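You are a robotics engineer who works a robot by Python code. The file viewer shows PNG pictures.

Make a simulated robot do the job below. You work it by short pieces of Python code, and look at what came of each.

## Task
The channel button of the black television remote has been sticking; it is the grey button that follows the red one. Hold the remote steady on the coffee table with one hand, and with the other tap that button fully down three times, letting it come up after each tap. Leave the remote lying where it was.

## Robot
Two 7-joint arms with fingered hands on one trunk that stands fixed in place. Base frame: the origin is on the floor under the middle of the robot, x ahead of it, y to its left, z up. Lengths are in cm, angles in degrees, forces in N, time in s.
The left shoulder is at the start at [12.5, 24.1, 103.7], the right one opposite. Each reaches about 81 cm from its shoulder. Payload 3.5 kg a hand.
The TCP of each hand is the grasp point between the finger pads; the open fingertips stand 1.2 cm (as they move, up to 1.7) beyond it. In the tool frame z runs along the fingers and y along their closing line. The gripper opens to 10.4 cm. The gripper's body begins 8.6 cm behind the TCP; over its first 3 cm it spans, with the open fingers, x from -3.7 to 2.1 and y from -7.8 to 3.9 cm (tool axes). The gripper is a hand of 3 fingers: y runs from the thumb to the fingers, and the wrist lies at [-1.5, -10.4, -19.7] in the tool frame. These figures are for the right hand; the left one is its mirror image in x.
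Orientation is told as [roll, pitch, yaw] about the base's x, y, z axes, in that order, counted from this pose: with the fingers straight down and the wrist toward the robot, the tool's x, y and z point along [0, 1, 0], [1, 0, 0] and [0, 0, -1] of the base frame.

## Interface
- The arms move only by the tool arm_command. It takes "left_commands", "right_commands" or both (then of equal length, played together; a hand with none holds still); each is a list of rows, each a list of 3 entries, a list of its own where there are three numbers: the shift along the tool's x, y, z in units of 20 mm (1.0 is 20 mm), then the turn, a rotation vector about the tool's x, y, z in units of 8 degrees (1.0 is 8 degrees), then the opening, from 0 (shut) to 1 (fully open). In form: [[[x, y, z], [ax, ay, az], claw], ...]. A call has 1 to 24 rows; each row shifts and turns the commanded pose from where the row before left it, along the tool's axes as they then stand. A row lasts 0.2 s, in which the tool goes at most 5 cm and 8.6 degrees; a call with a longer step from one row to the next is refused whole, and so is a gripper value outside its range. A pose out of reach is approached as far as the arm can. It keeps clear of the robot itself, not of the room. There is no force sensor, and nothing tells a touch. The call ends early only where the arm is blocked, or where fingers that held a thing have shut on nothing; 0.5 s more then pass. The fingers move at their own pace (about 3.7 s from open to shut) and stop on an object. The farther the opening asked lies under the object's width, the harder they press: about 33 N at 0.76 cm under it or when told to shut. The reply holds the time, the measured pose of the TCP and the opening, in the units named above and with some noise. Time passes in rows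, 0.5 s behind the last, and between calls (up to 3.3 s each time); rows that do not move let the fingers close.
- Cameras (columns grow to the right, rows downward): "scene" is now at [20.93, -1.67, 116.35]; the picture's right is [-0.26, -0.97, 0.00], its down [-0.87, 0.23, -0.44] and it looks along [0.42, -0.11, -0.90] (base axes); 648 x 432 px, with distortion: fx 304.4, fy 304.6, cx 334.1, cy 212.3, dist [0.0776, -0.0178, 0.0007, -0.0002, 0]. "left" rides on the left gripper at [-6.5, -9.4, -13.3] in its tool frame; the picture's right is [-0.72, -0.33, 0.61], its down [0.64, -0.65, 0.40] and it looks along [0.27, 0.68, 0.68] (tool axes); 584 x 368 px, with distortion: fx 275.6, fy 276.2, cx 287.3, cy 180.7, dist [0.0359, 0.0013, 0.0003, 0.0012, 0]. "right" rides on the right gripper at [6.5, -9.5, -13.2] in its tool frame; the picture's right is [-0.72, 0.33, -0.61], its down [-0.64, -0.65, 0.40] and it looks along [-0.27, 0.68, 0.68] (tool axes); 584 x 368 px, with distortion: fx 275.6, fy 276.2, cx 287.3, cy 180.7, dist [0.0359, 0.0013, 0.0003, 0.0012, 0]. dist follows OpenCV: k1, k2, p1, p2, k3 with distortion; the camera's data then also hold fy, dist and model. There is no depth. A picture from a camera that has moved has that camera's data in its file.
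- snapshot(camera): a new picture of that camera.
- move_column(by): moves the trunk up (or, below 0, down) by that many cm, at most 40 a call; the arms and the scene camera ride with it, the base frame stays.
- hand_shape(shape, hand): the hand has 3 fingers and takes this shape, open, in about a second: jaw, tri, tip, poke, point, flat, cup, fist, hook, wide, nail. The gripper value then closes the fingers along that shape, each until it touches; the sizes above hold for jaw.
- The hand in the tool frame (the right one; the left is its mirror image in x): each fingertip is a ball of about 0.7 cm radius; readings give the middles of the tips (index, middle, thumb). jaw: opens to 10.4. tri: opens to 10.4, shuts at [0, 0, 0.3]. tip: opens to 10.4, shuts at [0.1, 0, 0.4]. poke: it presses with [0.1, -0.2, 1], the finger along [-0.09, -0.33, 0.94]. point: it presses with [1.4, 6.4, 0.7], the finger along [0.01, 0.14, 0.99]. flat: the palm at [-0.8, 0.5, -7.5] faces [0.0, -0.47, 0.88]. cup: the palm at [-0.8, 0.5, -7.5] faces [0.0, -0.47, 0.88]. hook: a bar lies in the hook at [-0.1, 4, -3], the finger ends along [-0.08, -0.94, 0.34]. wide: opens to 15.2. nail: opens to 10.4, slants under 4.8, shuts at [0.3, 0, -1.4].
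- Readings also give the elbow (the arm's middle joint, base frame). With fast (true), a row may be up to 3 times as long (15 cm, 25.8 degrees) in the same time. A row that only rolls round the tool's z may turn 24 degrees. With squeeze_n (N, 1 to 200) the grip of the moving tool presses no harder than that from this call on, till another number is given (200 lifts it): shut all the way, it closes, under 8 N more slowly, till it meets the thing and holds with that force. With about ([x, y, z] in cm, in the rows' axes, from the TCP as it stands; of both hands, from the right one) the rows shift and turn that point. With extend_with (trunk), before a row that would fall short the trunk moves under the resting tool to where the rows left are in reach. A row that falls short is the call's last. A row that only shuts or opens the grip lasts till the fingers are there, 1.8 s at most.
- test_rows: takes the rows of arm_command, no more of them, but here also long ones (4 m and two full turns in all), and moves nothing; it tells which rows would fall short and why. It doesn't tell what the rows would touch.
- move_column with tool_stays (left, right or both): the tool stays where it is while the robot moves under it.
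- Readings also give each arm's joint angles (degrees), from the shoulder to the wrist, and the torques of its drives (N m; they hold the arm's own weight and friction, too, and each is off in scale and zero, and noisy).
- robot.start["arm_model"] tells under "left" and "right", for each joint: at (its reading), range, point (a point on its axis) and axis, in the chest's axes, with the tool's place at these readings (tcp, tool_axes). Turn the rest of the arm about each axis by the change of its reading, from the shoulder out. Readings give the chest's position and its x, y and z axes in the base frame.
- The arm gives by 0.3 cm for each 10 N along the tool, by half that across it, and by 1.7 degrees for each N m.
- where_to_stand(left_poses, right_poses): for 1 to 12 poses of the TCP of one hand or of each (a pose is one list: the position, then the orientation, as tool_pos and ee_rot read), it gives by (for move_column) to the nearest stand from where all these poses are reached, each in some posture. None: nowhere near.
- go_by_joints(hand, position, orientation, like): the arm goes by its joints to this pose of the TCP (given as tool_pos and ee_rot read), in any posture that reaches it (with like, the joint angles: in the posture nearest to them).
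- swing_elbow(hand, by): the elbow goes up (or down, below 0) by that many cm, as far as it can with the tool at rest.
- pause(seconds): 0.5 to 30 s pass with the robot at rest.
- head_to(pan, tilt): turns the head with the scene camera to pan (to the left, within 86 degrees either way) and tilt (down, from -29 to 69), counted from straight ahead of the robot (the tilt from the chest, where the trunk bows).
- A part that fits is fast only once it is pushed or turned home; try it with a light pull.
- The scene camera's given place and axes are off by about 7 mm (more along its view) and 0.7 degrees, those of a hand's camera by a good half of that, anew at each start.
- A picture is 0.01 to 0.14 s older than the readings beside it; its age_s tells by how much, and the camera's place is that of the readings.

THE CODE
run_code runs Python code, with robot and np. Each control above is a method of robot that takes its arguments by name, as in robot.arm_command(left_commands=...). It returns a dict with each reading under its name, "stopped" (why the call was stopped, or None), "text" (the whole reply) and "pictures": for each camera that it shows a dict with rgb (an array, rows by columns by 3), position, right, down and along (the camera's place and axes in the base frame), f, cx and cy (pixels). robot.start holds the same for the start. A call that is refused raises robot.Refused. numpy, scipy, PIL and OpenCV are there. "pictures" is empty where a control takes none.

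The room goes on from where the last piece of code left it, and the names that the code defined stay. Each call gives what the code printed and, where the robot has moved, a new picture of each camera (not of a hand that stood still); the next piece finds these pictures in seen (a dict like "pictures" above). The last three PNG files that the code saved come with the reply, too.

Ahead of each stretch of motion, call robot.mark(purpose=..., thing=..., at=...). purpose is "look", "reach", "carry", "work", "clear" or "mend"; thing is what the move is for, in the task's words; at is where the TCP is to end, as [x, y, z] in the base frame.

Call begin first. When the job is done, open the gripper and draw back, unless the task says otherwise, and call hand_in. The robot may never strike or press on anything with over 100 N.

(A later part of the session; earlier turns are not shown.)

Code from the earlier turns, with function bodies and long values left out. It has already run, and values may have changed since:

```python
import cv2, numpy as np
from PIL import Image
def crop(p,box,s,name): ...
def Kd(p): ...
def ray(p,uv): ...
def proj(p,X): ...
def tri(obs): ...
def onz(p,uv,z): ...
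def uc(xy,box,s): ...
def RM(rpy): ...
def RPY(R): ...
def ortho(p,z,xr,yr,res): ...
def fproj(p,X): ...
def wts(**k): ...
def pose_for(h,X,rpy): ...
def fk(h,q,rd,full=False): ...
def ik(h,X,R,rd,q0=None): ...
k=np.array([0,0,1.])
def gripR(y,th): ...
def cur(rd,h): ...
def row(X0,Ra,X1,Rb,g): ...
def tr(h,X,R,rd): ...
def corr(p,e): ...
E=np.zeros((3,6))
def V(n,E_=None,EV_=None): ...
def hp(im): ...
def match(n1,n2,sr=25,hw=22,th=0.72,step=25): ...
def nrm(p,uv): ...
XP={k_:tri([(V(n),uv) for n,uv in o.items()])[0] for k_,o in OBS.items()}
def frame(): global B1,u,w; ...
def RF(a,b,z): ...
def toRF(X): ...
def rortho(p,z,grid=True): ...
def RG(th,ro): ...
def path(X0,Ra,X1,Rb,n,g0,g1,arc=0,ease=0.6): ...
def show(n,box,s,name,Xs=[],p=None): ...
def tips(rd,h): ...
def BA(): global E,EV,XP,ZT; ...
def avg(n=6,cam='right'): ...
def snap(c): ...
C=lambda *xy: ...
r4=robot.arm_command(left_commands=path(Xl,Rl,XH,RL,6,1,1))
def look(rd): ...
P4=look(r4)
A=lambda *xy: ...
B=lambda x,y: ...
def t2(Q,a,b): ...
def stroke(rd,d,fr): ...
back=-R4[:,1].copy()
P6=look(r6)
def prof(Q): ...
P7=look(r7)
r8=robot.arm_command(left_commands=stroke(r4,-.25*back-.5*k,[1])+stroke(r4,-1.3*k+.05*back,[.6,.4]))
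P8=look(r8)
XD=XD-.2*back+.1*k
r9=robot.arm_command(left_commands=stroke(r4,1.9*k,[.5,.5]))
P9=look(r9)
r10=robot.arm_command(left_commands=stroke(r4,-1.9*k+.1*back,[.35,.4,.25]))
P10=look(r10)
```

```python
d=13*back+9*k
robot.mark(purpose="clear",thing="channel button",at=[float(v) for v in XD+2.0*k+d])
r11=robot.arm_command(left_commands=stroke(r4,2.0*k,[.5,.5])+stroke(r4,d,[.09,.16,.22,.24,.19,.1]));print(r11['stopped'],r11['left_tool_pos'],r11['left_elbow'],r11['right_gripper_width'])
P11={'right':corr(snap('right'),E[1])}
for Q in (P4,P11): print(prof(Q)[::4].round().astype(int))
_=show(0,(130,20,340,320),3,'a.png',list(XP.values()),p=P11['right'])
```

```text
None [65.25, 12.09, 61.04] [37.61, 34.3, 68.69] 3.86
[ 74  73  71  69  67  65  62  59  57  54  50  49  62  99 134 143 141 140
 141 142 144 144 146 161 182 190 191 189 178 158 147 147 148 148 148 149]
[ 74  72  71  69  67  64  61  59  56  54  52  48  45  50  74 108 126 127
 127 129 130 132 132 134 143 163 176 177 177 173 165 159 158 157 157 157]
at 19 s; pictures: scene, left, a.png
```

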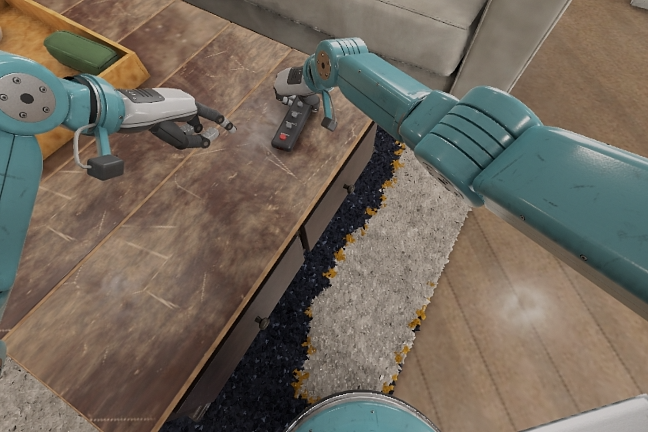

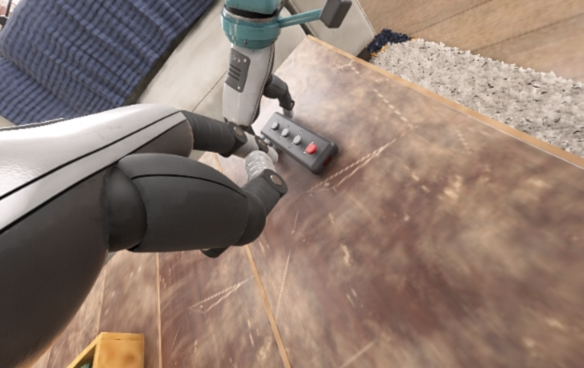

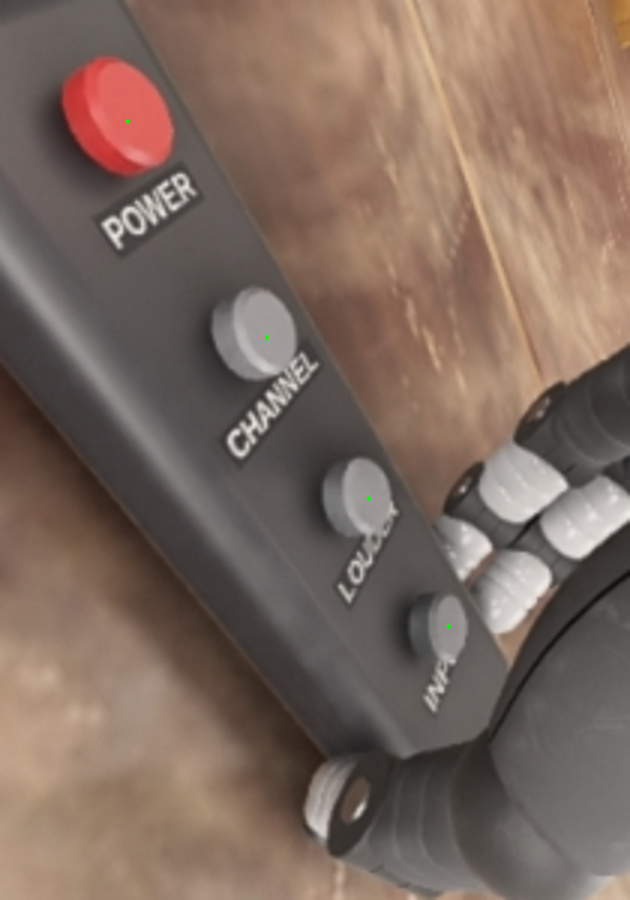

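```python
Xr,Rr=cur(r11,'right')
X1=Xr+np.array([-.8,0,5.]);X2=Xr+np.array([-12,-8,13.])
rows=[[[0,0,0],[0,0,0],.68]]
pp=[Xr,Xr+(X1-Xr)*.2,Xr+(X1-Xr)*.55,X1]+[X1+(X2-X1)*s for s in (.16,.38,.64,.86,1)]
rows+=[row(a,Rr,b,Rr,1) for a,b in zip(pp,pp[1:])]
t=robot.test_rows(right_commands=rows)['text'];print(t)
if t.startswith('every row'):
    robot.mark(purpose="clear",thing="black television remote",at=[float(v) for v in X2])
    r12=robot.arm_command(right_commands=rows);print(r12['text'])
    a=show(0,(255,80,335,160),9,'a.png',list(XP.values()),p=corr(snap('scene'),E[0]))
    b=show(0,(255,100,345,180),9,'a.png',list(XP.values()),p=corr(snap('left'),E[2]))
    Image.fromarray(np.hstack([a,b])).save('a.png')
```

```text
every row is in reach
right fingertips at the last pose, as now bent (base frame): [[71.9, -13.3, 62.0], [73.2, -14.1, 62.7], [69.3, -18.2, 62.0]]
time: 22.3
left_tool_pos: [65.25, 12.08, 61.03]
left_ee_rot: [0.1, -2.0, -50.0]
left_gripper_width: 0.01
left_shape: point
left_fingertips: [[-1.41, 6.31, 0.0], [0.95, -0.75, -5.74], [-1.79, 3.19, -2.7]]
left_joint angles: [64.4, 23.0, -28.6, 100.0, 49.4, -81.6, -13.0]
left_joint torques: [8.07, 1.53, 2.95, 3.98, 0.18, 0.35, 0.09]
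left_elbow: [37.61, 34.3, 68.69]
right_tool_pos: [70.67, -15.65, 62.52]
right_ee_rot: [-24.0, -2.9, 56.9]
right_gripper_width: 10.27
right_shape: jaw
right_fingertips: [[0.56, 5.77, 0.21], [-1.14, 5.91, 0.33], [0.02, -6.02, 0.13]]
right_joint angles: [69.6, 30.2, -38.5, 100.8, 40.8, -68.9, -22.0]
right_joint torques: [10.78, 1.03, 4.5, 3.38, 0.03, 0.49, -0.06]
right_elbow: [38.41, -37.55, 71.2]
right joints allow a turn about the tool's z of: [170.0, -160.0]
trunk travel left (down, up): [-0.2, 75.2]
chest position: [16.89, 0.06, 90.8]
chest axes: [[0.8825, -0.0001, -0.4703], [0.0001, 1.0, 0.0], [0.4703, 0.0, 0.8825]]
head pan, tilt: [-14.8, 64.0]
at 22 s; pictures: scene, right, a.png
```

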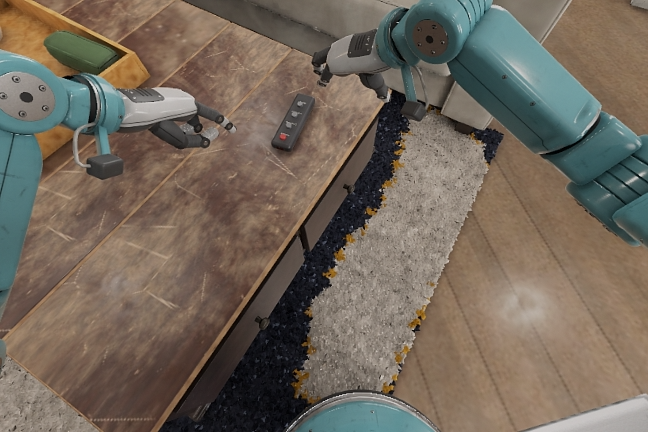

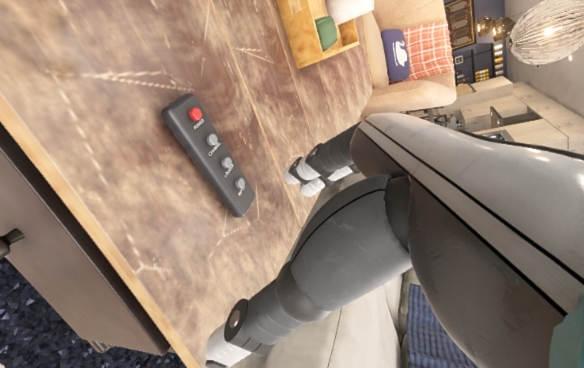

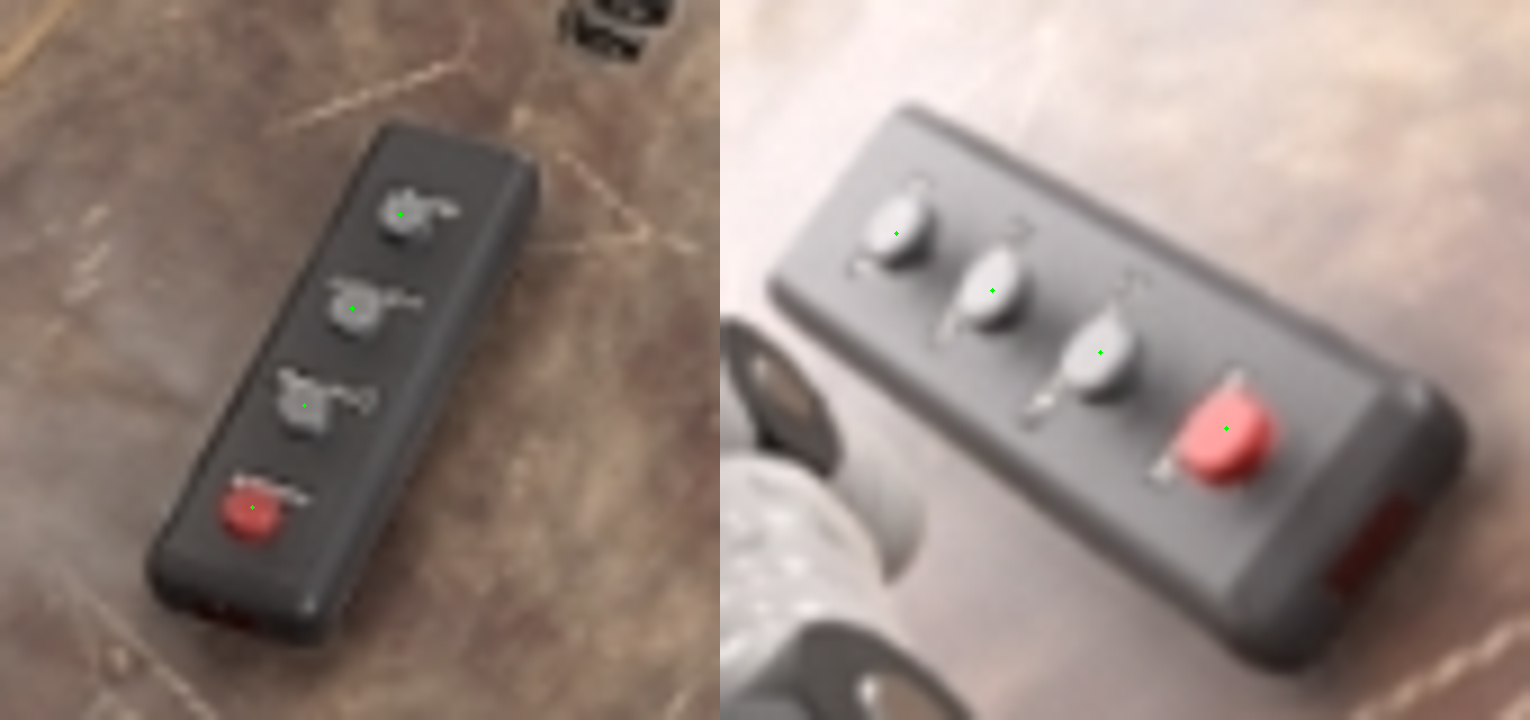

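```python
robot.mark(purpose="clear",thing="channel button",at=r12['left_tool_pos'])
r13=robot.hand_shape(shape='jaw',hand='left');print(r13['stopped'],r13['left_gripper_width'],r13['right_gripper_width'],r13['left_tool_pos'])
```

```text
None 9.63 10.27 [65.25, 12.09, 61.03]
at 23 s; pictures: scene, left
```

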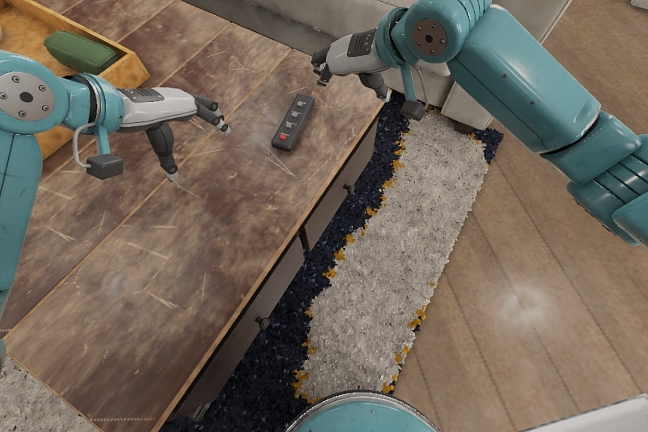

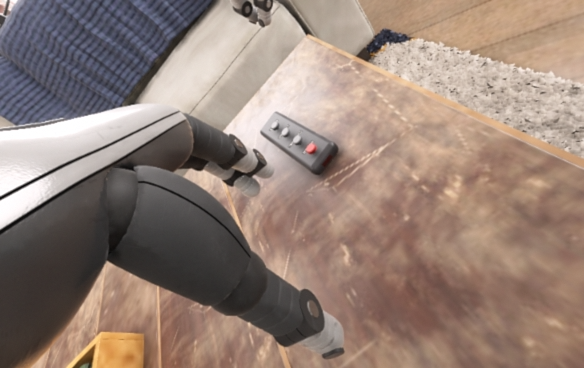

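Request:
hand_in()

```text
Handed in.
```

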